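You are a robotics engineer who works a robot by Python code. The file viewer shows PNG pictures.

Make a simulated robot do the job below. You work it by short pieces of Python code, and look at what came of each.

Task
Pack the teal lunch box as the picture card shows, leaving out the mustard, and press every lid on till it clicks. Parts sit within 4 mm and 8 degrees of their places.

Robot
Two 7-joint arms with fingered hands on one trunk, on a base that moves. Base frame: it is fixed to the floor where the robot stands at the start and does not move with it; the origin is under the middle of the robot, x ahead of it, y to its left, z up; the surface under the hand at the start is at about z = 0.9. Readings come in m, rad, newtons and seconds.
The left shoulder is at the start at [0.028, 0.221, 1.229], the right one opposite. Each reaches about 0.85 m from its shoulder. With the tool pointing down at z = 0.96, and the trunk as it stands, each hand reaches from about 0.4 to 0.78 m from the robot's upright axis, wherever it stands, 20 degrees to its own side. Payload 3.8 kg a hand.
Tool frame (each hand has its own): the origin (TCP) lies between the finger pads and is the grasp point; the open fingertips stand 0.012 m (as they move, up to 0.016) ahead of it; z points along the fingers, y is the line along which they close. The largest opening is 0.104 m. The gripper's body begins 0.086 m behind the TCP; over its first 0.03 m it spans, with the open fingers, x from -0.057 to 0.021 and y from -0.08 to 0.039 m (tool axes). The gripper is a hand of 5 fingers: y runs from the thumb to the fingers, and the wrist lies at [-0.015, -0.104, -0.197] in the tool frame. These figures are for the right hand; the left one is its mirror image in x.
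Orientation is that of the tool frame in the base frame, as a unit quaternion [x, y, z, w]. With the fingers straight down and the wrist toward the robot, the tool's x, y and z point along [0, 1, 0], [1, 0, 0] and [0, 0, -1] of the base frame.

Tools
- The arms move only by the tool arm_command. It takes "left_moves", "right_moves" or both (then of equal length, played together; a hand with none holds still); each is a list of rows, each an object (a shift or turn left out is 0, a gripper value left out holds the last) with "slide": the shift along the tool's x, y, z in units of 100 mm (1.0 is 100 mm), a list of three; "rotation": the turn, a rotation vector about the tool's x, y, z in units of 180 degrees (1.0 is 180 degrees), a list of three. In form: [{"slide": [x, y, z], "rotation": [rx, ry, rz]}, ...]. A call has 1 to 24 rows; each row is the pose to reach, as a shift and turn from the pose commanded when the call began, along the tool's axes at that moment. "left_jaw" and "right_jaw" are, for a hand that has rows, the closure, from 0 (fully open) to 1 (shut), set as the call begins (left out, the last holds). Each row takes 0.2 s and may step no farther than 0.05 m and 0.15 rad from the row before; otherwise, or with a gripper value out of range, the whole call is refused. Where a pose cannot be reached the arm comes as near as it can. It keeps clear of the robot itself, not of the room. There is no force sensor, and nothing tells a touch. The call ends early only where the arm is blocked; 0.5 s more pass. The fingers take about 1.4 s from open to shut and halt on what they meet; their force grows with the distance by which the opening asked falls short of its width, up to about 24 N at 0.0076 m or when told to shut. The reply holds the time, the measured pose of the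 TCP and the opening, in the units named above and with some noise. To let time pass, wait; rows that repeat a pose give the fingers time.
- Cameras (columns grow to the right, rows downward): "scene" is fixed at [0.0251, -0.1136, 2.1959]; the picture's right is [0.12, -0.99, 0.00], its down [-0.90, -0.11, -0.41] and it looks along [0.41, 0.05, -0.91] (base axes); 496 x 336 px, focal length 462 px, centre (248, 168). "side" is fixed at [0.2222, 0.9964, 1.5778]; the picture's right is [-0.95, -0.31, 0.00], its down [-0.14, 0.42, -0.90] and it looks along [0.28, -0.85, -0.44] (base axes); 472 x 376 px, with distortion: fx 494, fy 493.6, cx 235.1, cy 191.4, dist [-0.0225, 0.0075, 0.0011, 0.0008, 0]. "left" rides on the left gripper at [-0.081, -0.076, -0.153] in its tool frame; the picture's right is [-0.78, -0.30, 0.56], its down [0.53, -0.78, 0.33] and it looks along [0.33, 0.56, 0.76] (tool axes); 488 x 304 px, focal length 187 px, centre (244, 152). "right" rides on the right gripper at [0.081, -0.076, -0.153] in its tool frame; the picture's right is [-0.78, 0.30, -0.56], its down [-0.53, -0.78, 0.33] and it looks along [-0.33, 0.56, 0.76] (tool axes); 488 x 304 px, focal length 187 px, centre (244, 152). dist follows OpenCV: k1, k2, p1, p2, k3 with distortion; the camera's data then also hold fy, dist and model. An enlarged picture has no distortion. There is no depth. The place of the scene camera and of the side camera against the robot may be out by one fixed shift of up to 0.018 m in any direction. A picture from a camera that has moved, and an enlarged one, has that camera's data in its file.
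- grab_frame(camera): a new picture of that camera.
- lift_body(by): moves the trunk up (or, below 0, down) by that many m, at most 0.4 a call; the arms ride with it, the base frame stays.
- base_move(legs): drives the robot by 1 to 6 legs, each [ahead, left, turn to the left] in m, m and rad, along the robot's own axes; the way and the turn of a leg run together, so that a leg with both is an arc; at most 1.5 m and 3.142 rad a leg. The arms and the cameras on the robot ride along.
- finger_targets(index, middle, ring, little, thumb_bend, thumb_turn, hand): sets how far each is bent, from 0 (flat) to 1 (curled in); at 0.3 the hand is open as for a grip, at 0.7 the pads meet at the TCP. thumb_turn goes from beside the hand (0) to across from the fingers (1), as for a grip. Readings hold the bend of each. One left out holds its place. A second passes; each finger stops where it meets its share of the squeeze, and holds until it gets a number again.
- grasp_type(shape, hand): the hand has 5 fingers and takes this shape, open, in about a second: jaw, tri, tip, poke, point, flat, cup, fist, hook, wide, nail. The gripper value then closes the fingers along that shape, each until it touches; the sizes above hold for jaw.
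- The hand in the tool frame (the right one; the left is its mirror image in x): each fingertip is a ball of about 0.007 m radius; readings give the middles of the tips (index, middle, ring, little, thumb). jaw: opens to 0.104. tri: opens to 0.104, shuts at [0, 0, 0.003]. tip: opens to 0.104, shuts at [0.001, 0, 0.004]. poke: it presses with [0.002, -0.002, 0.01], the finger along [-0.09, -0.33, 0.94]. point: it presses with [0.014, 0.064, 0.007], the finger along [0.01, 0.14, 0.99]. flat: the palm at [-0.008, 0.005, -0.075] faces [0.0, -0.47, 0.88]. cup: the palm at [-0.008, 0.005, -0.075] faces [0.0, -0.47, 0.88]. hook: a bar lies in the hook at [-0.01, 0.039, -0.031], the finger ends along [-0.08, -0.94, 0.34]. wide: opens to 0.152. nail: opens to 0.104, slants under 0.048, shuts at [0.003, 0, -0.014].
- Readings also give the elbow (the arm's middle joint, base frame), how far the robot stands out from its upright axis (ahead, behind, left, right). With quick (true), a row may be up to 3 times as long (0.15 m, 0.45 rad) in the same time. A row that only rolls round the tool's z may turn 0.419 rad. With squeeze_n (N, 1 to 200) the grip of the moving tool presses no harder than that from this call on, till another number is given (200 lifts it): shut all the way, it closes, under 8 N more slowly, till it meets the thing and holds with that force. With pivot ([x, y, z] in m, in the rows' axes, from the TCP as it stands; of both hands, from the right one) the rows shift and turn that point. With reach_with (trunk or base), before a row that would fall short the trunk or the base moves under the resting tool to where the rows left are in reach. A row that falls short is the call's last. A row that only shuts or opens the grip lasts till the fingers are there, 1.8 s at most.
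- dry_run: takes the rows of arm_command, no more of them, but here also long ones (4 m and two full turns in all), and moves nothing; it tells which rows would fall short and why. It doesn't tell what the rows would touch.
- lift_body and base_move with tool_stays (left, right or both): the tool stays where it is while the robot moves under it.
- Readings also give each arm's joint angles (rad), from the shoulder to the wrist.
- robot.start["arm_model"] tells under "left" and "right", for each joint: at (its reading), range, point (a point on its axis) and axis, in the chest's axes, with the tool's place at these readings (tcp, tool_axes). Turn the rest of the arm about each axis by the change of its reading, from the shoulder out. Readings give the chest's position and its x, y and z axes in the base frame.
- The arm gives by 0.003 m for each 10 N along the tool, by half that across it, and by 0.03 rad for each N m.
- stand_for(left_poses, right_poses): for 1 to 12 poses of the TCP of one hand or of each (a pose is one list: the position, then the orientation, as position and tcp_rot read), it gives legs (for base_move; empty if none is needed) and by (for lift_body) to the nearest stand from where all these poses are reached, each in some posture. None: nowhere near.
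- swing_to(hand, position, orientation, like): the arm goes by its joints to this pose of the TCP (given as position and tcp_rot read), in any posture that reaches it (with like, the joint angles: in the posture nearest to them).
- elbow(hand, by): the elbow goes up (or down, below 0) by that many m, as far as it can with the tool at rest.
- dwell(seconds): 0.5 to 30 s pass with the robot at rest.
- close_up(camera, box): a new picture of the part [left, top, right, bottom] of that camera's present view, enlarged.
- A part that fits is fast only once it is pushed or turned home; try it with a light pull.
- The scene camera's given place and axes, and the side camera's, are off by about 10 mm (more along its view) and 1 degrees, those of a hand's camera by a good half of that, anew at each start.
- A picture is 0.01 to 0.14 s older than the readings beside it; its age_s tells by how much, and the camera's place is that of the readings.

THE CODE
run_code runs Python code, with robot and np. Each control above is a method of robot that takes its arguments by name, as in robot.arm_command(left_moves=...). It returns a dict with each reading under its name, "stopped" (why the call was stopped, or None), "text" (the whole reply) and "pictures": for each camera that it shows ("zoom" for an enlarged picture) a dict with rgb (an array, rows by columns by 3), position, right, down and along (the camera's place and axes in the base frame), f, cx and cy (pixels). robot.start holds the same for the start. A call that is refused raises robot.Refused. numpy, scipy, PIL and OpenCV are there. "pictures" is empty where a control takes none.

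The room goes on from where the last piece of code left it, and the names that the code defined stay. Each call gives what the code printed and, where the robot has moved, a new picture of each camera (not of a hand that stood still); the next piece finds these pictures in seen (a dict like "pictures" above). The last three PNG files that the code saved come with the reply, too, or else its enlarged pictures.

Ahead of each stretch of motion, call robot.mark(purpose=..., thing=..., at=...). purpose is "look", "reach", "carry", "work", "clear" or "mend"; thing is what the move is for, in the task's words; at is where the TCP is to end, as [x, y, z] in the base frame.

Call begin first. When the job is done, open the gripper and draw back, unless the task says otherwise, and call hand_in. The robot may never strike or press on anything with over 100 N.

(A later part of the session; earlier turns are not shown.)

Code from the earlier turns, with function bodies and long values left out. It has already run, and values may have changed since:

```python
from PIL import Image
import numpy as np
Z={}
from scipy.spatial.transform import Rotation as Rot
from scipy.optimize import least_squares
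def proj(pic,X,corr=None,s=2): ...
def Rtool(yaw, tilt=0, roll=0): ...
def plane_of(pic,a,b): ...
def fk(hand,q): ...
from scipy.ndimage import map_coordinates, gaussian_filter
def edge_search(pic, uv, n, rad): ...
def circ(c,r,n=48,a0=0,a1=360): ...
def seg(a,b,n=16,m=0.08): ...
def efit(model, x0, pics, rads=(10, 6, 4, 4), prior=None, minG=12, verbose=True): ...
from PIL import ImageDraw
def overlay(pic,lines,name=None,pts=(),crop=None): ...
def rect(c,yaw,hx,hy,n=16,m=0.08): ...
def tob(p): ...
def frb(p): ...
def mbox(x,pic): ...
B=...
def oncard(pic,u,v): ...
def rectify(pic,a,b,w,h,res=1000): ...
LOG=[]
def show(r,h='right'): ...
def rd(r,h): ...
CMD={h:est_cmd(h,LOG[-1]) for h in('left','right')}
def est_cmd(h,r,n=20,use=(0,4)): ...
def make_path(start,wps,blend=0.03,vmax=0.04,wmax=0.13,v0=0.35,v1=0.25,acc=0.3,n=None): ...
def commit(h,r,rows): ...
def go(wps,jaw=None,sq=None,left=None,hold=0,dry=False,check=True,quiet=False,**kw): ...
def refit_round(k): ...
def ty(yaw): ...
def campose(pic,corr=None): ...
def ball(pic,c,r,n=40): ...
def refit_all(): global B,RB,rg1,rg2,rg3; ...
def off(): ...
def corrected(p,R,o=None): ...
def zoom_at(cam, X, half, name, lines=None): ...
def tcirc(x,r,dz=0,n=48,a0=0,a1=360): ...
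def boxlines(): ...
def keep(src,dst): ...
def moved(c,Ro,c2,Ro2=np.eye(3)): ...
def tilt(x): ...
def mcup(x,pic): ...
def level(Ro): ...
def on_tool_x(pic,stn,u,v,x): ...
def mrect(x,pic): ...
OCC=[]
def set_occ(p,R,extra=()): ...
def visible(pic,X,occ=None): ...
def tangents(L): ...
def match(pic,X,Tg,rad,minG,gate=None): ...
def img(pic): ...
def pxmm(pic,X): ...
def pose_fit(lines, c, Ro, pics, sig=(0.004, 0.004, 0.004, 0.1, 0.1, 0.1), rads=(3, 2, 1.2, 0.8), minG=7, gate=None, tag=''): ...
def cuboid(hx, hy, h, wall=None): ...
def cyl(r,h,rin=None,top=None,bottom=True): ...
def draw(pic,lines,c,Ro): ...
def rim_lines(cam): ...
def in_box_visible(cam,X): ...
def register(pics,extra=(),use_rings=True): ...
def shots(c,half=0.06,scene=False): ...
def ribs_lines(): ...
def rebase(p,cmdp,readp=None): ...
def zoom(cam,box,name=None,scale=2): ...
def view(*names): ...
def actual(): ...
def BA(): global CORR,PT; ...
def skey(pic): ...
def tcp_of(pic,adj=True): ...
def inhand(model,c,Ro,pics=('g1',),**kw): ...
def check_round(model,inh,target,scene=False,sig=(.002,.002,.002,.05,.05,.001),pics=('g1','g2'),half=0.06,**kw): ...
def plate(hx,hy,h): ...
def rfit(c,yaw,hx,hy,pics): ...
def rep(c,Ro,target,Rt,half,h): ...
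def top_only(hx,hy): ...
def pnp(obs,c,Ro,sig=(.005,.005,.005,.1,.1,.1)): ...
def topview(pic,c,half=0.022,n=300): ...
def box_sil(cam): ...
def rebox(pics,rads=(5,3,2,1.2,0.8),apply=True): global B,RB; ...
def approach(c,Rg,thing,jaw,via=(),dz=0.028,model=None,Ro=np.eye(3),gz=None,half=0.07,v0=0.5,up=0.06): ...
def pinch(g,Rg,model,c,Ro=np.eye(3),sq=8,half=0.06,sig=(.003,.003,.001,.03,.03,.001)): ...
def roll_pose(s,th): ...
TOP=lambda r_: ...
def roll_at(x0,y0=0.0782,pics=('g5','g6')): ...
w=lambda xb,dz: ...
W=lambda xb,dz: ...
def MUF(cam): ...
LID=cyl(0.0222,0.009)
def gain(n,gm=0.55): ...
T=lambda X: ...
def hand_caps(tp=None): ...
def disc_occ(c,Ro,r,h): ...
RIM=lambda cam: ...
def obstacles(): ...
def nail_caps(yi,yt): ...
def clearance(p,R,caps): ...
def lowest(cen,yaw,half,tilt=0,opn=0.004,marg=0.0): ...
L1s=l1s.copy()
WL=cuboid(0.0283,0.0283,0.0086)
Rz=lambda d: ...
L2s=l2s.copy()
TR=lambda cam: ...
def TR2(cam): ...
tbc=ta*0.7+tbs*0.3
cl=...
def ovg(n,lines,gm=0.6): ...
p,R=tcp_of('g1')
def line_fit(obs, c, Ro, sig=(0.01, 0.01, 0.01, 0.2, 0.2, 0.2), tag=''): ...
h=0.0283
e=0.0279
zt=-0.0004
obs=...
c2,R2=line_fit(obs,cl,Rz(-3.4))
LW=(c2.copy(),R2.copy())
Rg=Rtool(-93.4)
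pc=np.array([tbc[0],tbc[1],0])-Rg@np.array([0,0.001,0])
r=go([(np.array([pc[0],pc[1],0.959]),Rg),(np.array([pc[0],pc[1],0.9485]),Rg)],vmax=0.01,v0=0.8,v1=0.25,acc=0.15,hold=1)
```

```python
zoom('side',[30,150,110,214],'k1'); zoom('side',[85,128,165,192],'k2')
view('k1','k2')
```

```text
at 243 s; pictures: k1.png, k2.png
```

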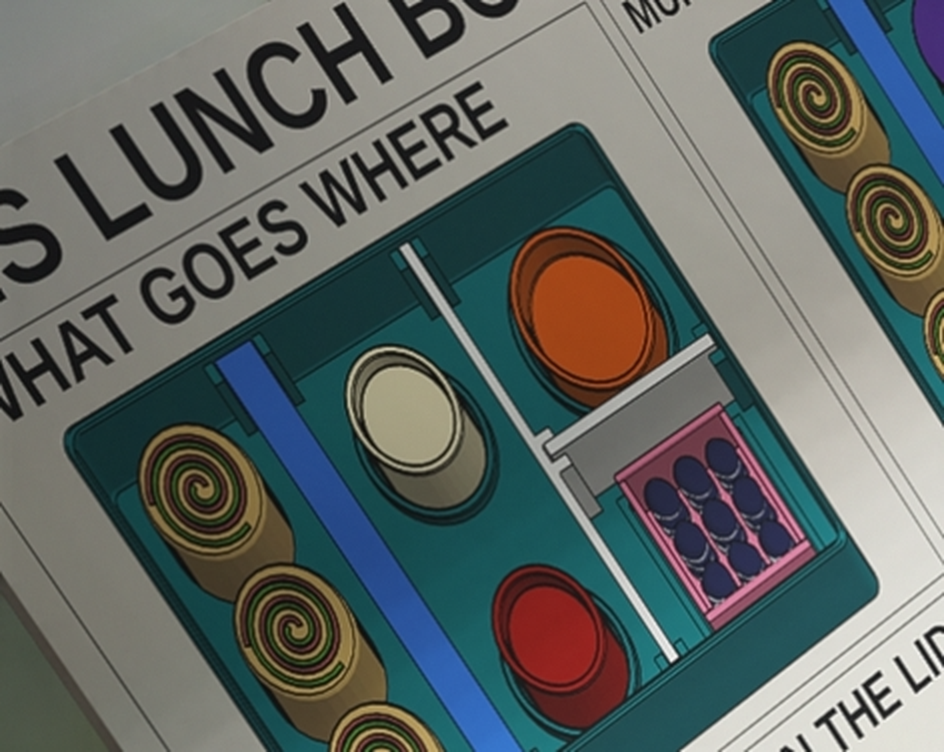

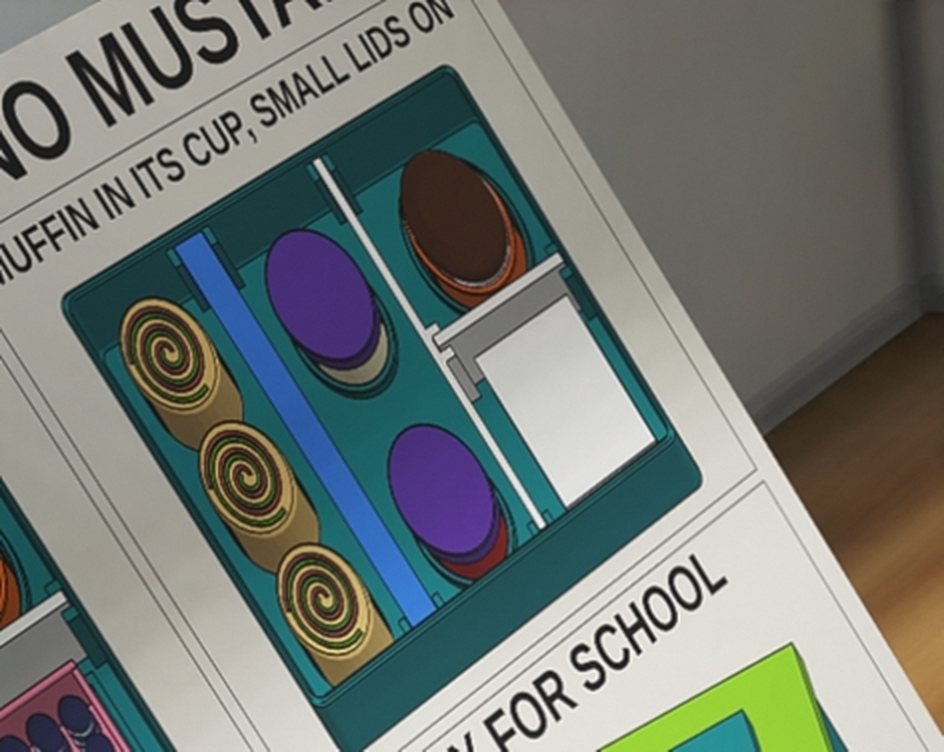

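```python
a1=oncard('k1',420,440); a2=oncard('k2',332,318); print(a1,a2)
w=0.05; hh=0.07
A=rectify('k1',a1[0]-w/2,a1[1]-0.028,w,hh,500); Bm=rectify('k2',a2[0]-w/2,a2[1]-0.028,w,hh,500)
im=(np.hstack([A,Bm]).astype(float)/255)**0.7*255
Image.fromarray(im.astype('uint8')).save('cmp.png')
```

```text
[-0.1107  0.0659] [0.0937 0.0679]
at 243 s; pictures: cmp.png
```

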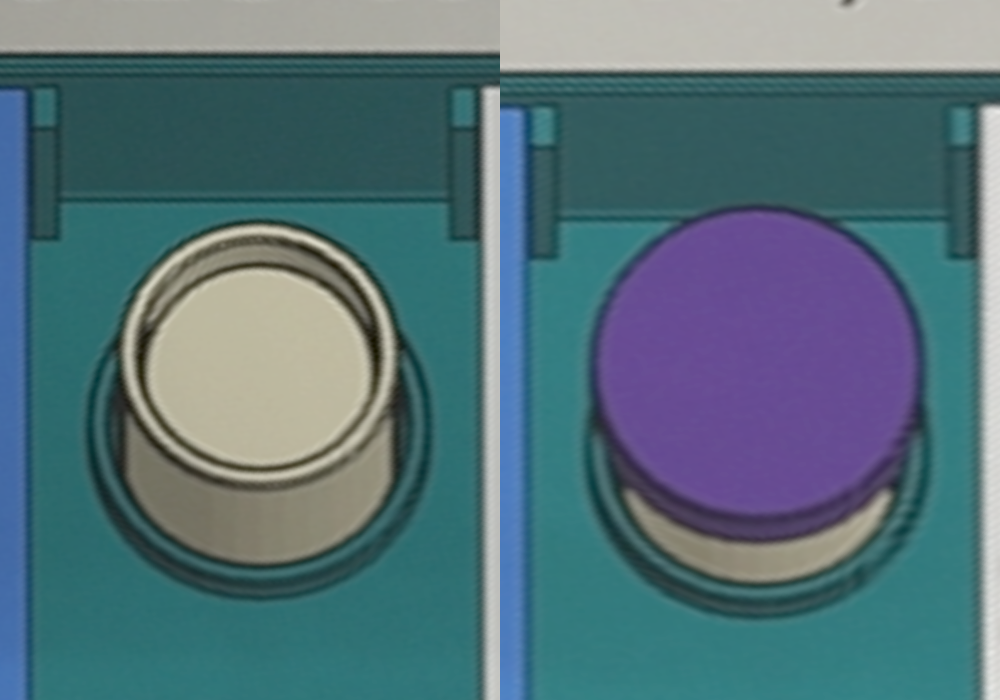

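```python
def edge_pos(name,P0,P1,rad=14,n=25):
    # mean offset (2x px) of the strongest edge across the segment P0-P1
    a=gaussian_filter(Z[name]['rgb'].astype(float),(0.7,0.7,0)); P0=np.array(P0,float); P1=np.array(P1,float); t=(P1-P0)/np.linalg.norm(P1-P0); nrm=np.array([-t[1],t[0]])
    s=np.arange(-rad,rad+.01,0.25); U=(P0+np.linspace(0,1,n)[:,None]*(P1-P0))[:,None]+s[None,:,None]*nrm
    pr=np.stack([map_coordinates(a[...,k],[U[...,1]/2-.5,U[...,0]/2-.5],order=3) for k in range(3)],-1).mean(0)
    g=np.linalg.norm(np.gradient(pr,axis=0),axis=1); w=np.clip(g-0.6*g.max(),0,None); return round((s*w).sum()/w.sum(),1)
zoom('side',[235,150,275,182],'s2')
for n in('s0','s1','s2'): print(n,'right edge',edge_pos(n,(520,406),(610,418)),'far edge',edge_pos(n,(150,495),(240,395)),'box rim',edge_pos(n,(560,303),(680,316)),'purple',edge_pos(n,(150,629),(210,629)))
a1=oncard('k1',715,510); a2=oncard('k2',565,395); print(a1,a2)
w=0.06; hh=0.07
A=rectify('k1',a1[0]-w/2,a1[1]-0.033,w,hh,500); Bm=rectify('k2',a1[0]+0.2044-w/2,a1[1]-0.033+0.0002,w,hh,500)
Image.fromarray(((np.hstack([A,Bm]).astype(float)/255)**0.7*255).astype('uint8')).save('cmp.png')
print(LOG[-1]['text'])
```

```text
s0 right edge -2.3 far edge -4.8 box rim -1.3 purple 0.4
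s1 right edge 1.0 far edge -0.7 box rim -0.6 purple 0.7
s2 right edge 1.0 far edge -0.7 box rim -0.6 purple 0.8
[-0.0532  0.0214] [0.1513 0.0235]
time: 242.9
left_position: [0.2172, 0.7196, 0.9976]
left_tcp_rot: [0.043, 0.999, 0.0, 0.001]
left_grip_width: 0.1038
left_shape: jaw
left_bend: [0.3, 0.3, 0.3, 0.3, 0.3, 0.97]
left_fingertips: [[-0.0063, 0.0591, 0.0032], [0.0113, 0.0594, 0.0042], [0.028, 0.0606, -0.0006], [0.0427, 0.0575, -0.0189], [-0.0003, -0.0587, 0.002]]
left_joint angles: [-0.525, 0.295, 1.36, 2.33, 0.41, -1.759, 0.609]
left_elbow: [0.0003, 0.4319, 1.002]
right_position: [0.6179, -0.3755, 0.9588]
right_tcp_rot: [1.0, -0.027, 0.005, -0.002]
right_grip_width: 0.0
right_shape: tri
right_bend: [0.71, 0.71, 0.96, 0.97, 0.7, 1.0]
right_fingertips: [[0.0081, 0.0015, 0.0031], [-0.0093, 0.0031, 0.0038], [-0.0245, -0.0066, -0.0567], [-0.0361, -0.0075, -0.0628], [-0.0009, -0.0073, 0.0031]]
right_joint angles: [1.792, 1.089, -2.007, 1.513, 1.093, -1.581, 2.103]
right_elbow: [0.3055, -0.3675, 1.2446]
right joints allow a turn about the tool's z of: [1.396, -3.316]
trunk travel left (down, up): [-0.305, 0.152]
robot x, y, heading: [0.1175, 0.1017, -0.003]
stands out: [0.538, 0.387, 0.698, 0.534]
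chest position: [0.1032, 0.1024, 1.2341]
chest axes: [[0.9982, -0.0007, -0.0602], [0.0006, 1.0, -0.0021], [0.0602, 0.0021, 0.9982]]
at 243 s; pictures: cmp.png
```

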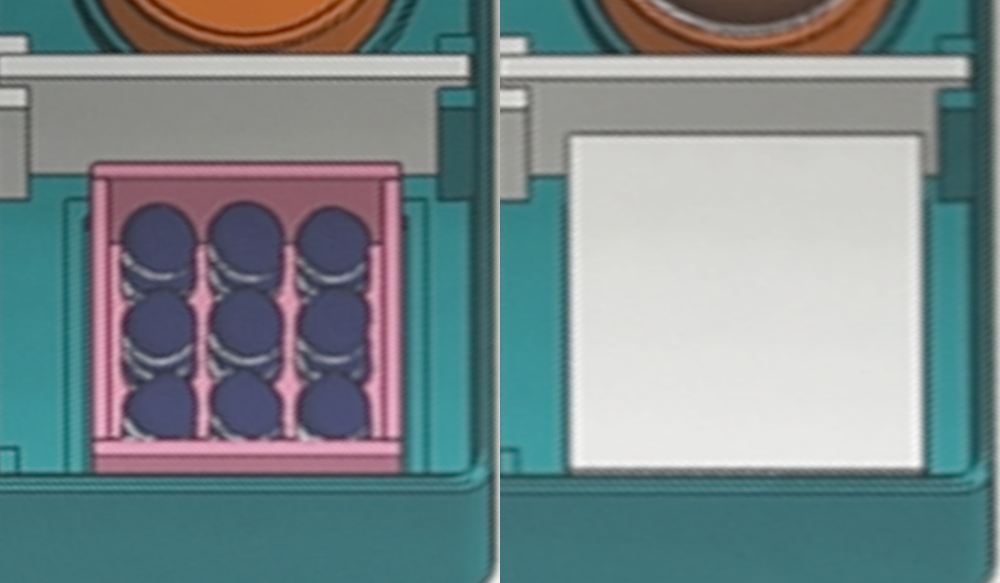

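```python
zoom('side',[215,160,262,197],'s3'); OCC[:]=[]
def ARC(a0,a1,r_=0.0222): return lambda cam:[circ([0,0,0],r_,50,a0,a1)]
for nm,ls in(('lid1',L1s),('lid2',L2s)):
    q,_=pose_fit(ARC(-175,20),ls,np.eye(3),['s3'],sig=(.003,.003,.00001,.0001,.0001,.001),rads=(1.5,1,0.6),tag=nm+' side')
    q2,_=pose_fit(TOP(0.0222),ls,np.eye(3),['s3','g6'],sig=(.003,.003,.003,.0001,.0001,.001),rads=(1.5,1,0.6),tag=nm+' both')
overlay('s3',[circ(L1s,0.0222,60),circ(L2s,0.0222,60)],name='s3')
zoom_at('right',L2s,0.045,'h2'); gain('h2',0.6)
```

```text
fit lid1 side c [ 0.6947 -0.3095  0.9462] d [0.8 0.1 0. ] tilt [-0. -0.] yaw -0.0 n 39 inl 1.00
 fit lid1 both c [ 0.6941 -0.3095  0.9461] d [ 0.1  0.  -0.1] tilt [ 0. -0.] yaw -0.0 n 92 inl 1.00
 fit lid2 side c [ 0.6231 -0.3047  0.9462] d [ 0.6  0.4 -0. ] tilt [-0.  0.] yaw -0.0 n 50 inl 1.00
 fit lid2 both c [ 0.6227 -0.3051  0.9461] d [ 0.3  0.  -0.1] tilt [0. 0.] yaw -0.0 n 105 inl 0.97
at 243 s; pictures: s3.png, h2.png
```

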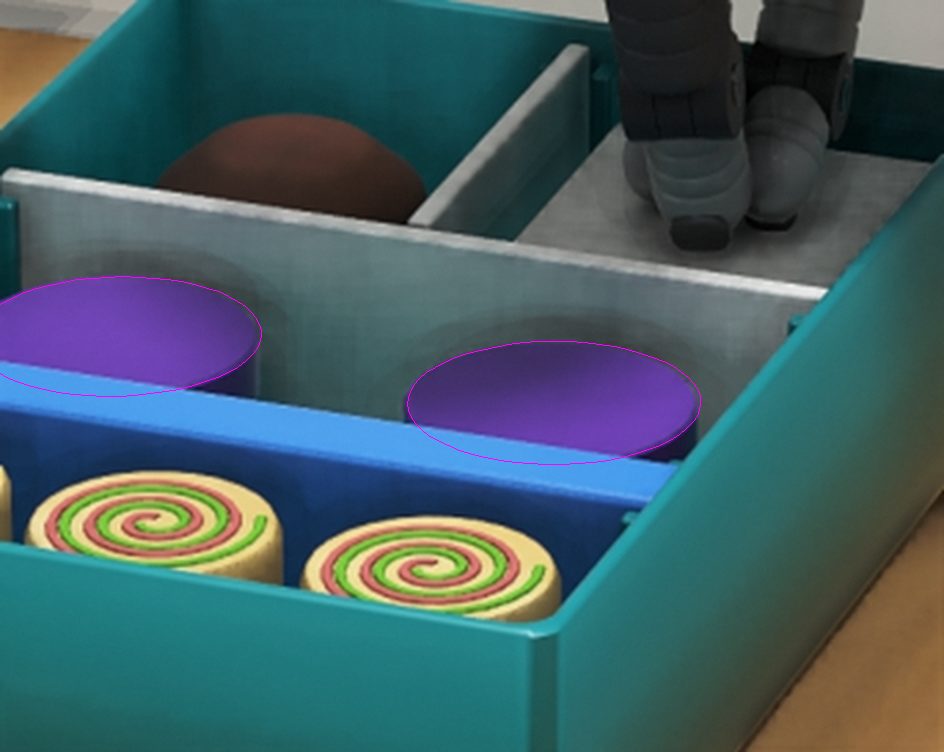

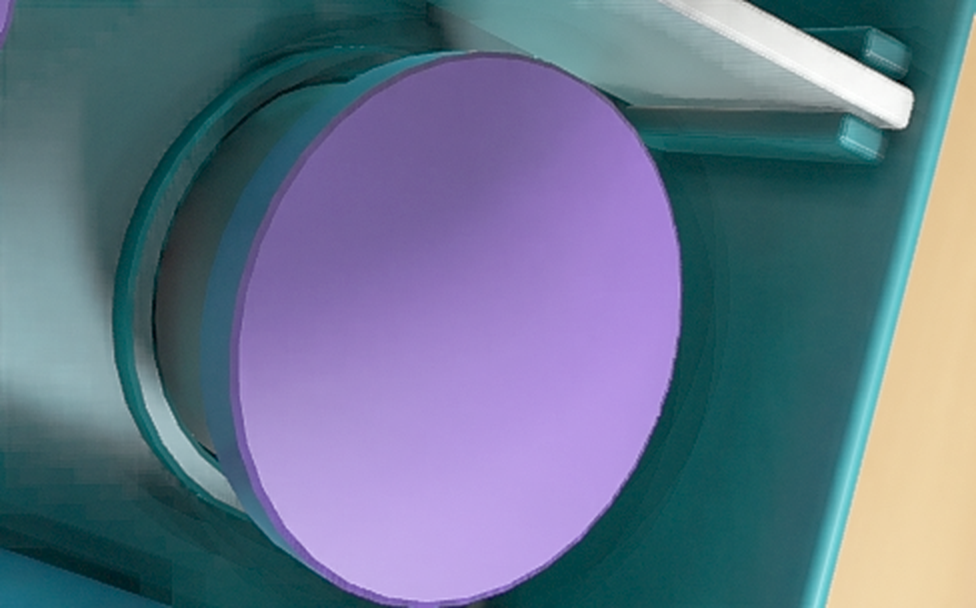

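```python
p0,R0=CMD['right']
robot.mark(purpose='work',thing='white lid',at=(p0+[-0.0008,-0.002,-0.0045]).tolist())
r=go([(p0+[-0.0008,-0.002,-0.0045],R0)],vmax=0.004,hold=1)
print(r['right_fingertips'],r['chest position'],r['chest axes'])
zoom('side',[235,150,275,182],'s2')
for n in('s0','s1','s2'): print(n,'right edge',edge_pos(n,(540,413),(610,422),rad=18),'far edge',edge_pos(n,(155,499),(240,403),rad=18),'box rim',edge_pos(n,(560,303),(680,316)),'purple',edge_pos(n,(150,629),(210,629)))
gain('s2',0.7)
```

```text
t 244.2 n 5 stop None cmd [ 0.6149 -0.3807  0.944 ] err [ 3.2  4.  13.1] rot [ 0.2  -1.04  0.42] w 0.0 idx [0.0041 0.0011 0.0035] th [-0.0013 -0.006   0.0025] elbow [0.3048, -0.3655, 1.2495] chest z 1.2346
[[0.0041, 0.0011, 0.0035], [-0.0083, 0.0006, 0.003], [-0.0254, -0.0057, -0.066], [-0.0371, -0.006, -0.0712], [-0.0013, -0.006, 0.0025]] [0.1045, 0.1035, 1.2346] [[0.9983, -0.0014, -0.0588], [0.0012, 1.0, -0.0028], [0.0588, 0.0027, 0.9983]]
s0 right edge -6.4 far edge -10.7 box rim -1.3 purple 0.4
s1 right edge -3.1 far edge -6.6 box rim -0.6 purple 0.7
s2 right edge -11.1 far edge -5.0 box rim -8.8 purple -6.6
at 244 s; pictures: scene, side, s2.png
```

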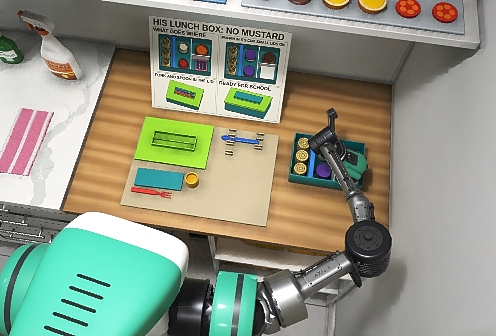

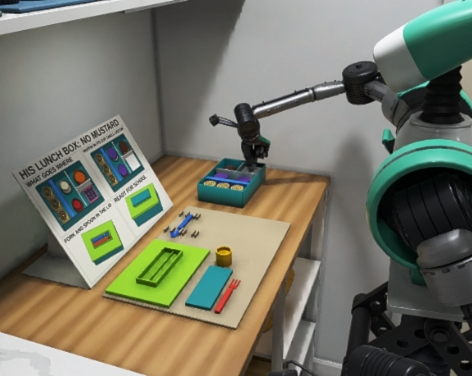

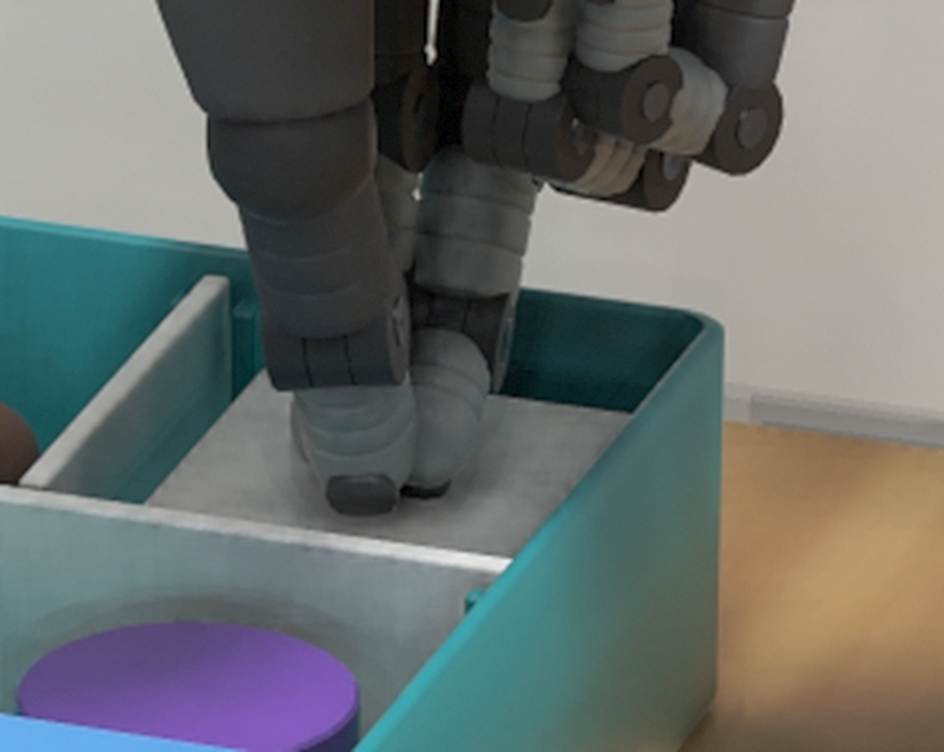

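```python
p0,R0=CMD['right']; Rg=Rtool(-75)
l2p=L2s+[-0.0006,-0.0022,0]
robot.mark(purpose='reach',thing='second purple lid',at=[l2p[0],l2p[1],0.962])
r=go([(p0+[0.001,0.002,0.018],R0),(p0+[0.001,0.004,0.04],R0),(np.array([l2p[0],l2p[1],0.984]),Rg),(np.array([l2p[0],l2p[1],0.972]),Rg)],vmax=0.03,v0=0.3,blend=0.015)
print(r['right_fingertips'])
zoom('side',[235,150,275,182],'s4')
for n in('s0','s2','s4'): print(n,'right edge',edge_pos(n,(540,405),(610,414),rad=18),'far edge',edge_pos(n,(155,495),(240,399),rad=18),'box rim',edge_pos(n,(560,297),(680,310)))
gain('s4',0.7)
zoom('side',[185,145,275,215],'g5'); zoom('scene',[285,125,375,190],'g6'); p,R=actual(); set_occ(p,R)
print(B); rebox(['g5'],apply=False)
zoom_at('right',l2p,0.09,'g1'); gain('g1',0.7)
```

```text
t 246.1 n 7 stop None cmd [ 0.6218 -0.3073  0.972 ] err [ 0.3 -1.  -1.8] rot [ 0.14 -0.21 -0.05] w 0.0 idx [0.0037 0.0022 0.0038] th [-0.0004 -0.0048  0.0021] elbow [0.3025, -0.3661, 1.2566] chest z 1.2357
[[0.0037, 0.0022, 0.0038], [-0.0083, 0.0006, 0.003], [-0.0254, -0.0057, -0.066], [-0.037, -0.0054, -0.0701], [-0.0004, -0.0048, 0.0021]]
s0 right edge 1.5 far edge -8.0 box rim 4.7
s2 right edge -3.2 far edge -2.4 box rim -2.9
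s4 right edge -4.2 far edge 16.2 box rim -3.5
[ 0.6573 -0.3148  0.9588 -0.059   0.0726  0.1078]
 fit box c [ 0.6558 -0.3132  0.9609] d [-1.5  1.5  2. ] tilt [0.2 0. ] yaw -3.1 n 215 inl 0.88
at 246 s; pictures: scene, right, side, s4.png, g1.png
```

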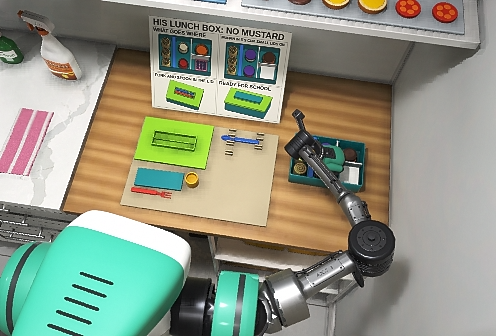

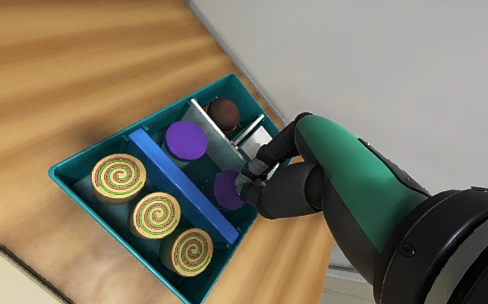

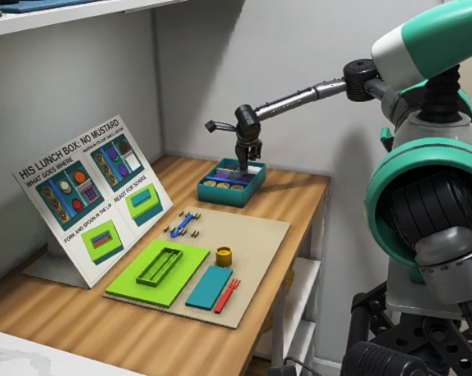

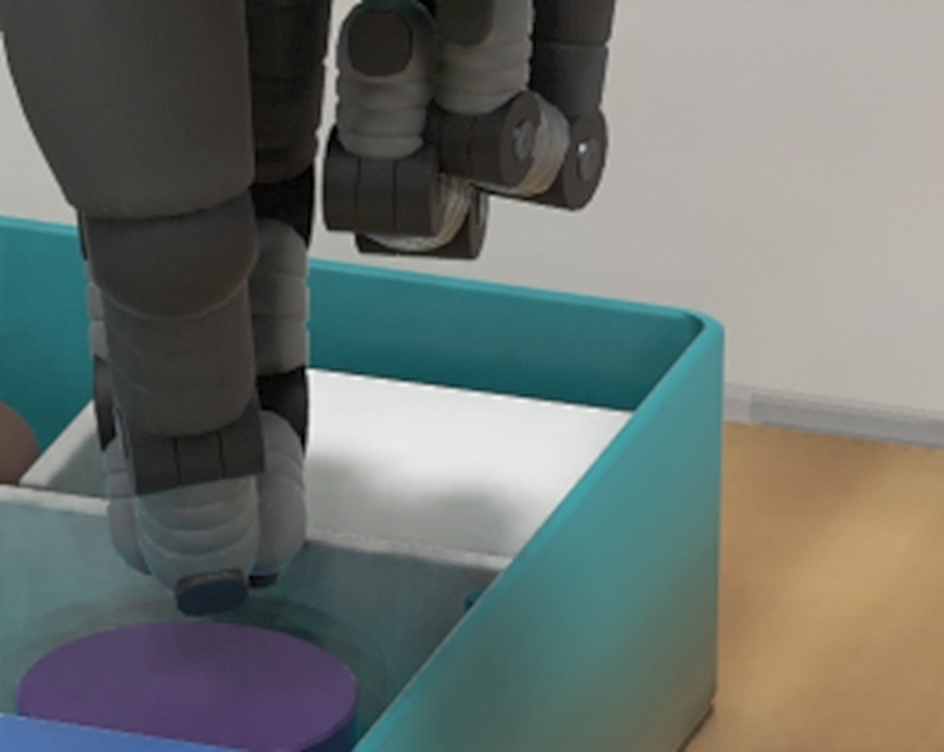

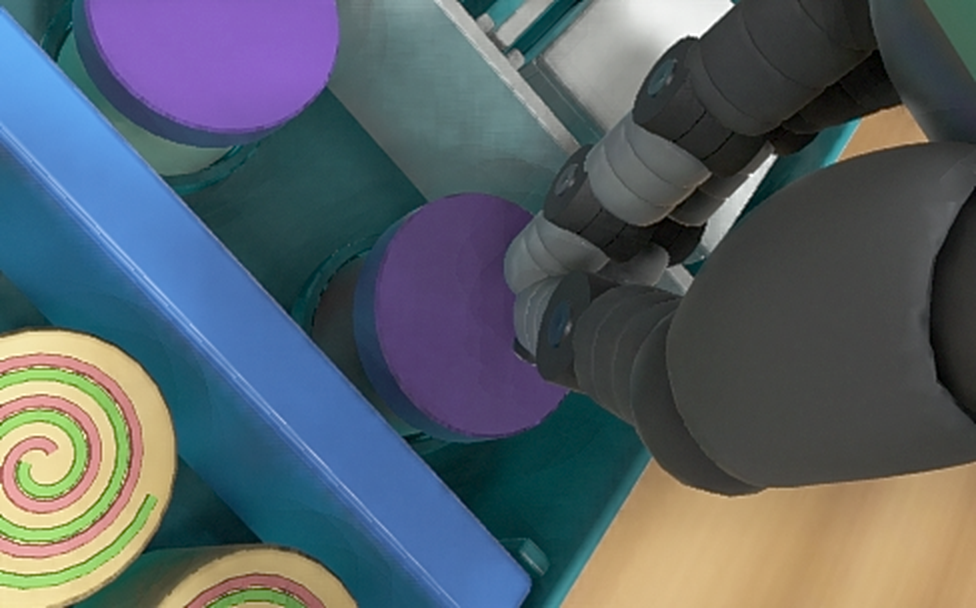

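```python
p,R=actual(); set_occ(p,R); zoom_at('right',l2p,0.05,'g1'); zoom('side',[215,160,262,197],'s5')
l2h,Rl=pose_fit(LID,l2p,np.eye(3),['g1'],sig=(.003,.003,.0002,.001,.001,.001),tag='lid2 hand')
cen=np.array([-0.0017,-0.0007,0]); pc=np.array([l2h[0],l2h[1],0])-Rg@cen
zc=0.9461+0.0105
def press_to(pc,zc,over,R,first=True,hold=1):
    g=np.array([pc[0]-0.2*over,pc[1]-0.2*over,zc-over])
    w=([(np.array([pc[0],pc[1],zc]),R)] if first else [])+[(g,R)]
    return go(w,vmax=0.008,v0=0.8,v1=0.3,acc=0.2,hold=hold,blend=0.002)
robot.mark(purpose='work',thing='second purple lid',at=[pc[0],pc[1],0.951])
r=press_to(pc,zc,0.0055,Rg); print(r['right_fingertips'])
zoom('side',[215,160,262,197],'s6'); gain('s5',0.7); gain('s6',0.7)
```

```text
fit lid2 hand c [ 0.6225 -0.3062  0.9477] d [0.7 1.1 1.5] tilt [0. 0.] yaw 0.0 n 64 inl 0.95
t 247.4 n 6 stop None cmd [ 0.6232 -0.3075  0.9511] err [ 1.  -0.5  4.3] rot [-0.05 -0.47  0.06] w 0.0 idx [0.0037 0.0022 0.0038] th [-0.0004 -0.0048  0.0021] elbow [0.3066, -0.3634, 1.2517] chest z 1.2366
[[0.0037, 0.0022, 0.0038], [-0.0083, 0.0006, 0.003], [-0.0254, -0.0057, -0.066], [-0.037, -0.0054, -0.0701], [-0.0004, -0.0048, 0.0021]]
at 247 s; pictures: scene, right, side, s5.png, s6.png
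```

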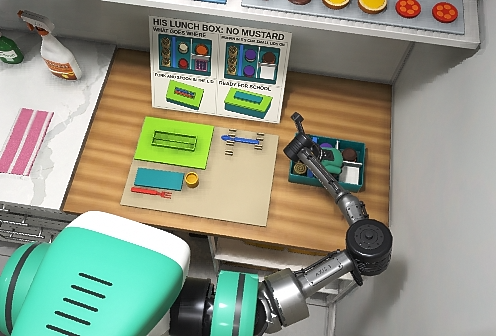

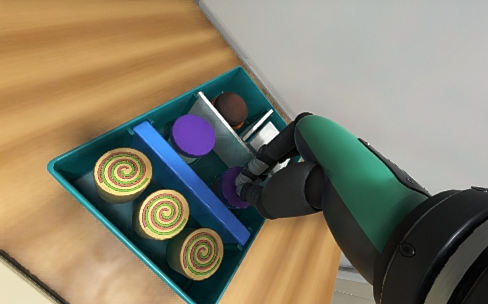

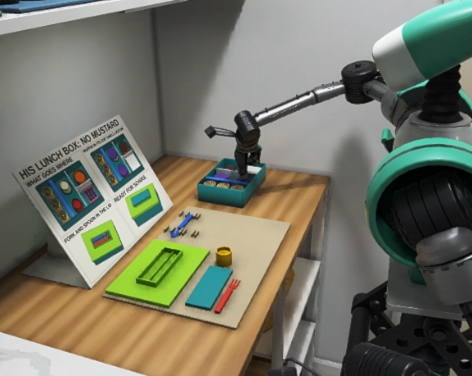

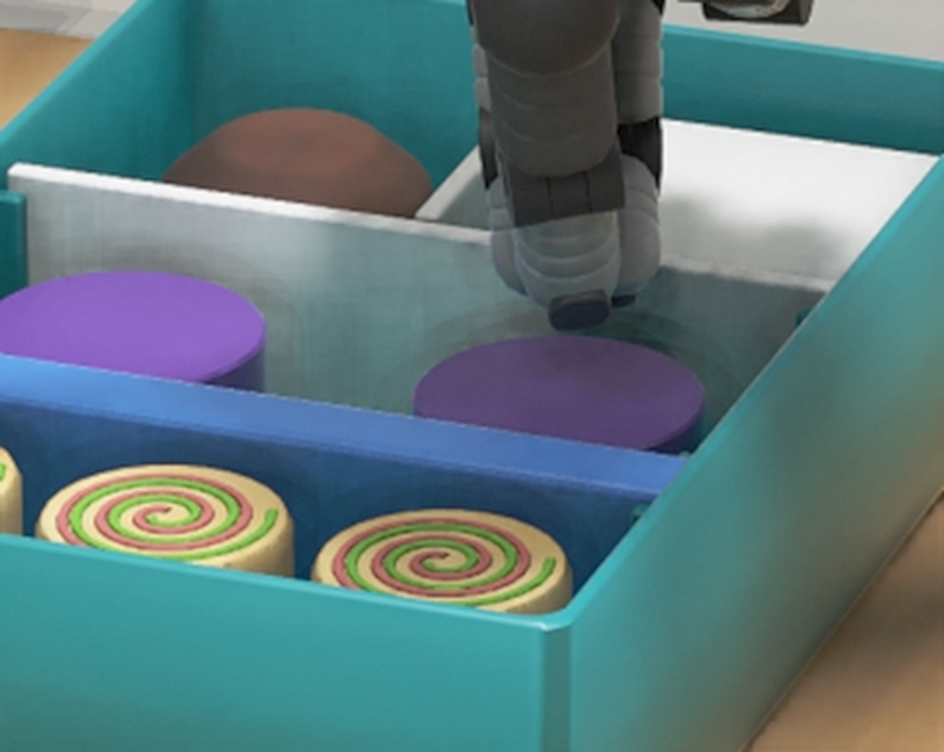

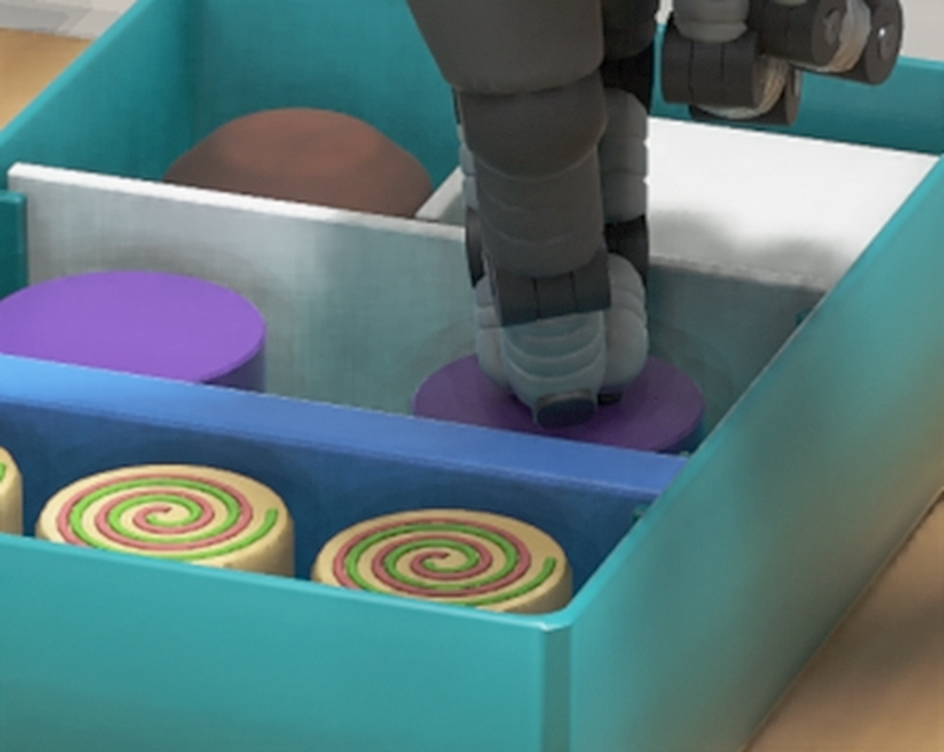

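```python
def lid2pos(n):
    return 'farL',edge_pos(n,(432,373),(465,356),10),'farR',edge_pos(n,(660,358),(690,377),10),'nearR',edge_pos(n,(650,450),(690,428),10),'ice',edge_pos(n,(450,423),(560,439),8)
for n in('s5','s6'): print(n,lid2pos(n))
r=press_to(pc,zc,0.010,Rg,first=False)
zoom('side',[215,160,262,197],'s7'); print('s7',lid2pos('s7')); gain('s7',0.7)
```

```text
s5 ('farL', np.float64(-5.4), 'farR', np.float64(-5.8), 'nearR', np.float64(-1.2), 'ice', np.float64(-0.9))
s6 ('farL', np.float64(-0.1), 'farR', np.float64(-0.4), 'nearR', np.float64(5.3), 'ice', np.float64(-0.4))
t 248.4 n 3 stop None cmd [ 0.6223 -0.3084  0.9466] err [1.8 0.6 8.6] rot [-0.04 -0.58  0.06] w 0.0 idx [0.0037 0.0022 0.0038] th [-0.0004 -0.0048  0.0021] elbow [0.3067, -0.3663, 1.2496] chest z 1.2356
s7 ('farL', np.float64(0.5), 'farR', np.float64(-0.1), 'nearR', np.float64(4.9), 'ice', np.float64(-0.4))
at 248 s; pictures: scene, side, s7.png
```

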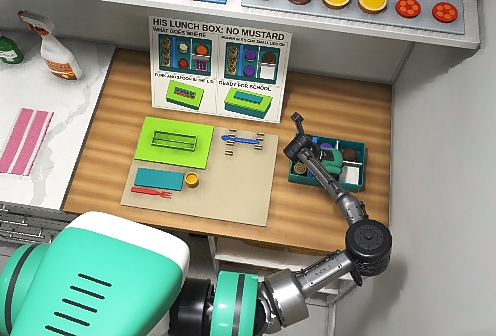

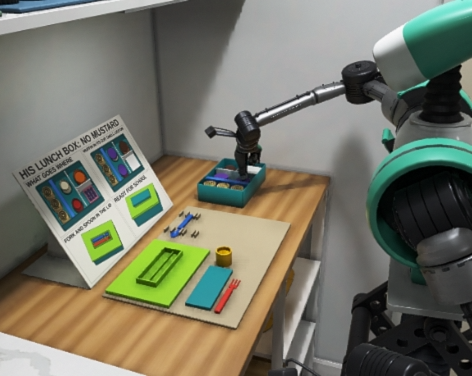

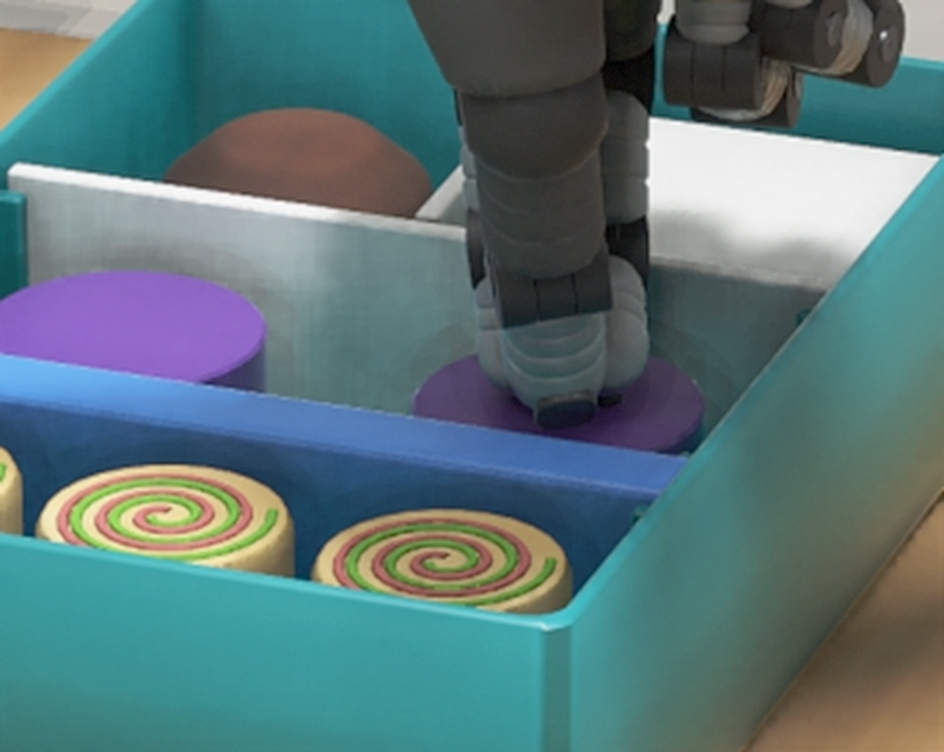

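```python
p0,R0=CMD['right']; Rg=Rtool(-55)
l1p=L1s+(l2h-L2s)*[1,1,0]+[-0.0005,-0.0005,0]; pc1=np.array([l1p[0],l1p[1],0])-Rg@cen
robot.mark(purpose='reach',thing='purple lid',at=[pc1[0],pc1[1],0.957])
r=go([(np.array([pc[0],pc[1],0.958]),R0),(np.array([pc[0],pc[1],0.972]),R0),(np.array([pc1[0],pc1[1],0.974]),Rg),(np.array([pc1[0],pc1[1],0.965]),Rg)],vmax=0.025,v0=0.4,blend=0.012)
zoom('side',[215,160,262,197],'s8'); print('s8',lid2pos('s8')); gain('s8',0.7)
p,R=actual(); set_occ(p,R); zoom_at('right',l1p,0.05,'g1')
l1h,Rl=pose_fit(LID,l1p,np.eye(3),['g1'],sig=(.003,.003,.0002,.001,.001,.001),tag='lid1 hand')
```

```text
t 250.2 n 7 stop None cmd [ 0.6953 -0.3107  0.965 ] err [ 0.  -1.2 -0.7] rot [-0.04 -0.25  0.02] w 0.0 idx [0.0037 0.0022 0.0038] th [-0.0004 -0.0048  0.0021] elbow [0.3262, -0.3498, 1.2502] chest z 1.2332
s8 ('farL', np.float64(-0.5), 'farR', np.float64(-1.5), 'nearR', np.float64(1.0), 'ice', np.float64(-0.7))
 fit lid1 hand c [ 0.6939 -0.3116  0.9462] d [ 0.4 -0.5  0.1] tilt [-0. -0.] yaw -0.0 n 63 inl 0.84
at 250 s; pictures: scene, right, side, s8.png
```

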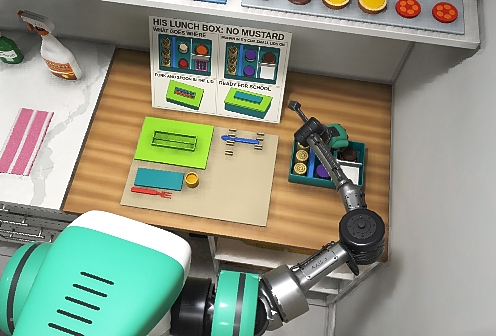

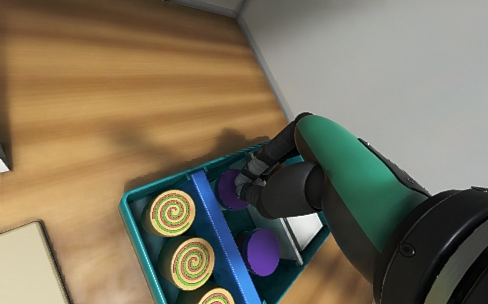

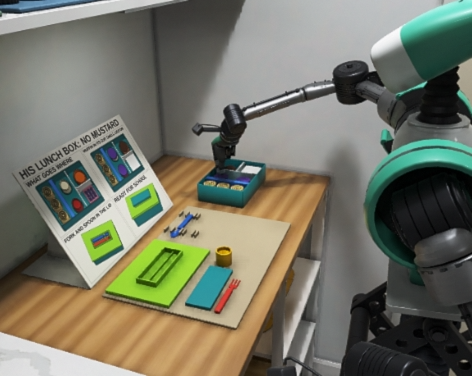

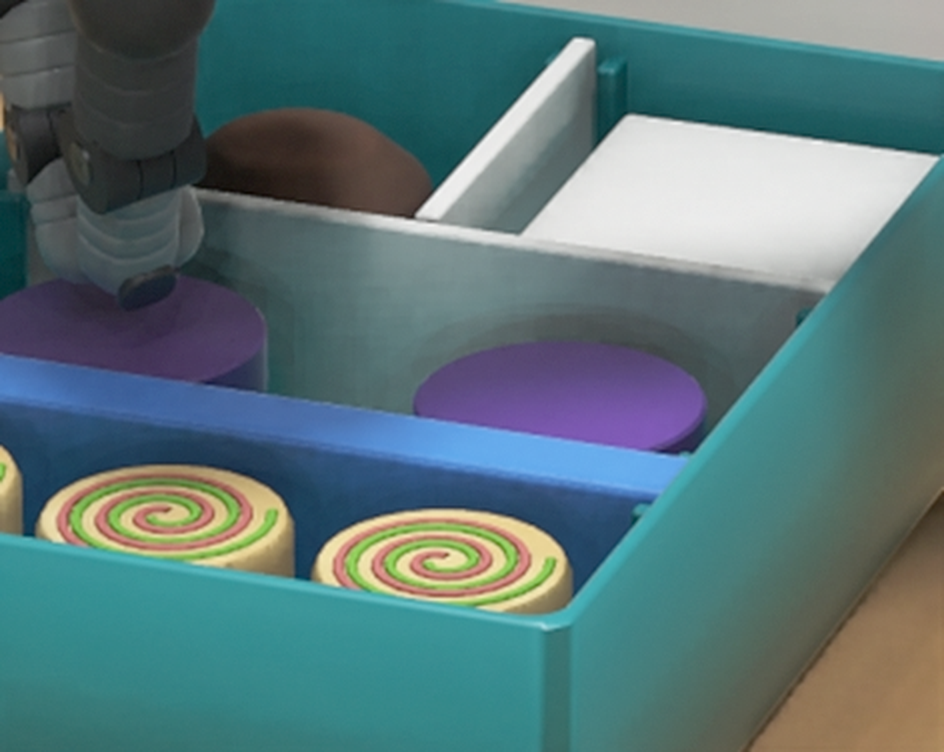

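```python
pc1=np.array([l1h[0],l1h[1],0])-Rg@cen
def lid1pos(n): return 'R',edge_pos(n,(225,289),(255,307),10),'nearR',edge_pos(n,(205,381),(250,358),10),'ice',edge_pos(n,(450,423),(560,439),8)
print('s8',lid1pos('s8'))
robot.mark(purpose='work',thing='purple lid',at=[pc1[0],pc1[1],0.947])
r=press_to(pc1,zc,0.0095,Rg)
zoom('side',[215,160,262,197],'s9'); print('s9',lid1pos('s9')); gain('s9',0.7)
zoom_at('right',l1h-[0,0,0.015],0.06,'g1'); gain('g1',0.6)
```

```text
s8 ('R', np.float64(-1.9), 'nearR', np.float64(1.4), 'ice', np.float64(-0.7))
t 251.2 n 5 stop None cmd [ 0.6938 -0.3131  0.9471] err [2.1 0.5 9.4] rot [-0.12 -0.76  0.17] w 0.0 idx [0.0037 0.0022 0.0038] th [-0.0004 -0.0048  0.0021] elbow [0.33, -0.3489, 1.2472] chest z 1.2325
s9 ('R', np.float64(3.8), 'nearR', np.float64(8.3), 'ice', np.float64(-0.7))
at 251 s; pictures: scene, right, side, s9.png, g1.png
```

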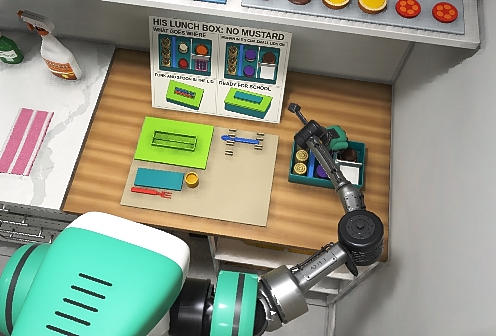

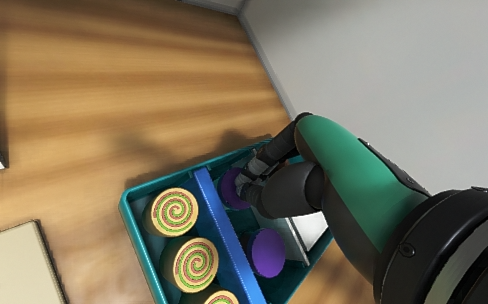

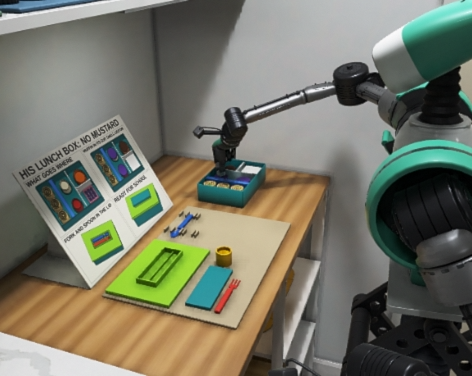

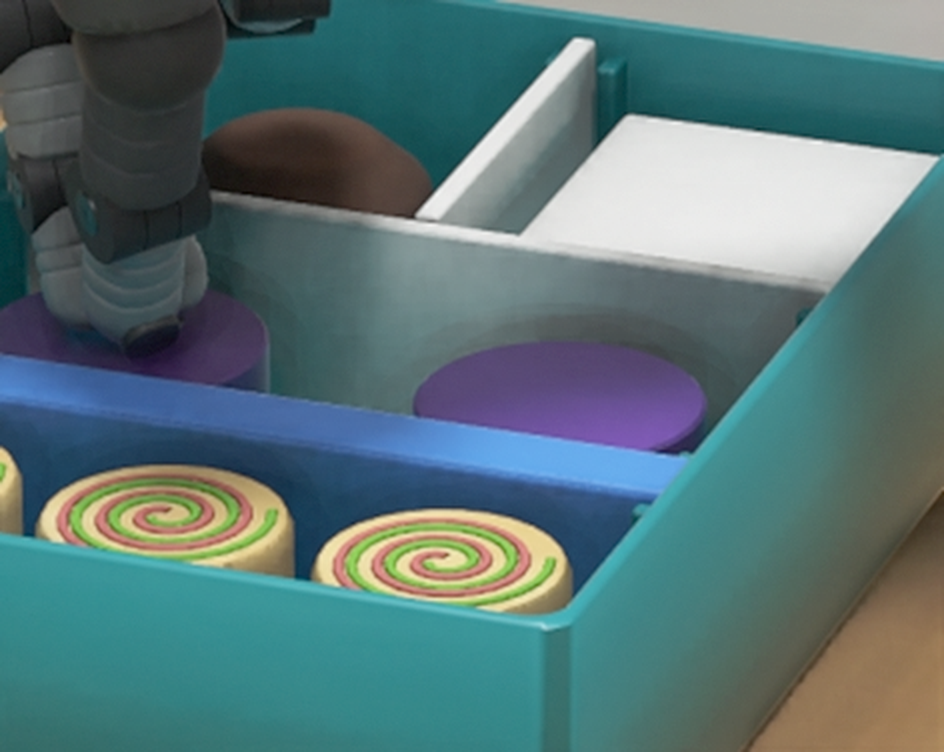

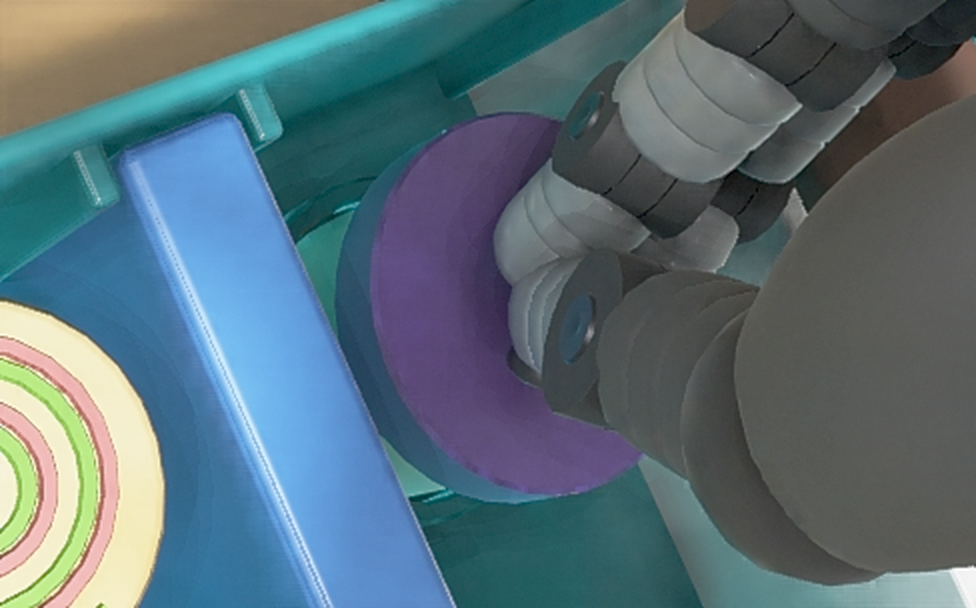

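```python
zoom('side',[185,145,275,215],'g5')
Bold=B.copy(); sh=np.array([-0.0008,-0.0020]); B[:2]+=sh
def tip_caps(yi,yt):
    ti=np.array([0.0003,yi,0.003]); tt=np.array([0.0003,yt,0.0025])
    iD=np.array([0.001,np.interp(yi,[0.005,0.0199,0.031,0.058],[0.018,0.0281,0.0363,0.0545]),-0.012]); iP=np.array([0.003,np.interp(yi,[0.005,0.0199,0.058],[0.030,0.0339,0.0465]),-0.036])
    tI=np.array([0.001,np.interp(yt,[-0.0598,-0.0222,-0.006],[-0.0545,-0.0311,-0.021]),-0.0195])
    return {'idx':(ti,iD,0.007),'ihub':(iD+[0.003,0,0],iD-[0.003,0,0],0.0078),'imid':(iD,iP,0.008),'th':(tt,tI,0.008),'thub':(tI+[0.004,0,0],tI-[0.004,0,0],0.0092)}
l2c=np.array([l2h[0]-0.0005,l2h[1]-0.0006,0.9452]); print(tob(l2c),tob(l1h))
for nm,cc in(('near',l2c),('far',l1h)):
  for yaw in(-50,-45,-42,-38,-34):
    cs=clearance([cc[0],cc[1],0.9445],Rtool(yaw),tip_caps(0.031,-0.0315)); print(nm,yaw,{k:(float(v[0]),v[1]) for k,v in cs.items()})
```

```text
[-0.035   0.0079  0.9452] [0.037  0.0073 0.9462]
near -50 {'idx': (-1.6, 'long'), 'ihub': (-4.4, 'long'), 'imid': (-2.6, 'long'), 'th': (-3.4, 'ice'), 'thub': (-0.3, 'near')}
near -45 {'idx': (0.7, 'long'), 'ihub': (-2.3, 'long'), 'imid': (-0.3, 'long'), 'th': (-1.4, 'ice'), 'thub': (-1.8, 'near')}
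near -42 {'idx': (2.2, 'long'), 'ihub': (-0.9, 'long'), 'imid': (1.2, 'long'), 'th': (-0.6, 'near'), 'thub': (-2.6, 'near')}
near -38 {'idx': (4.3, 'long'), 'ihub': (1.0, 'long'), 'imid': (3.3, 'long'), 'th': (-2.1, 'near'), 'thub': (-3.3, 'near')}
near -34 {'idx': (6.4, 'long'), 'ihub': (3.1, 'long'), 'imid': (5.4, 'long'), 'th': (-3.5, 'near'), 'thub': (-3.8, 'near')}
far -50 {'idx': (-4.1, 'rib1'), 'ihub': (-5.0, 'long'), 'imid': (-3.3, 'rib1'), 'th': (-2.8, 'ice'), 'thub': (0.8, 'ice')}
far -45 {'idx': (-3.2, 'rib1'), 'ihub': (-4.8, 'far'), 'imid': (-3.2, 'far'), 'th': (-0.8, 'ice'), 'thub': (1.1, 'ice')}
far -42 {'idx': (-3.2, 'far'), 'ihub': (-5.9, 'far'), 'imid': (-4.4, 'far'), 'th': (0.5, 'ice'), 'thub': (1.5, 'ice')}
far -38 {'idx': (-4.7, 'far'), 'ihub': (-7.2, 'far'), 'imid': (-5.9, 'far'), 'th': (2.4, 'ice'), 'thub': (2.3, 'ice')}
far -34 {'idx': (-6.0, 'far'), 'ihub': (-7.8, 'far'), 'imid': (-7.2, 'far'), 'th': (4.4, 'ice'), 'thub': (3.4, 'ice')}
at 251 s; pictures: 818_zoom.png
```

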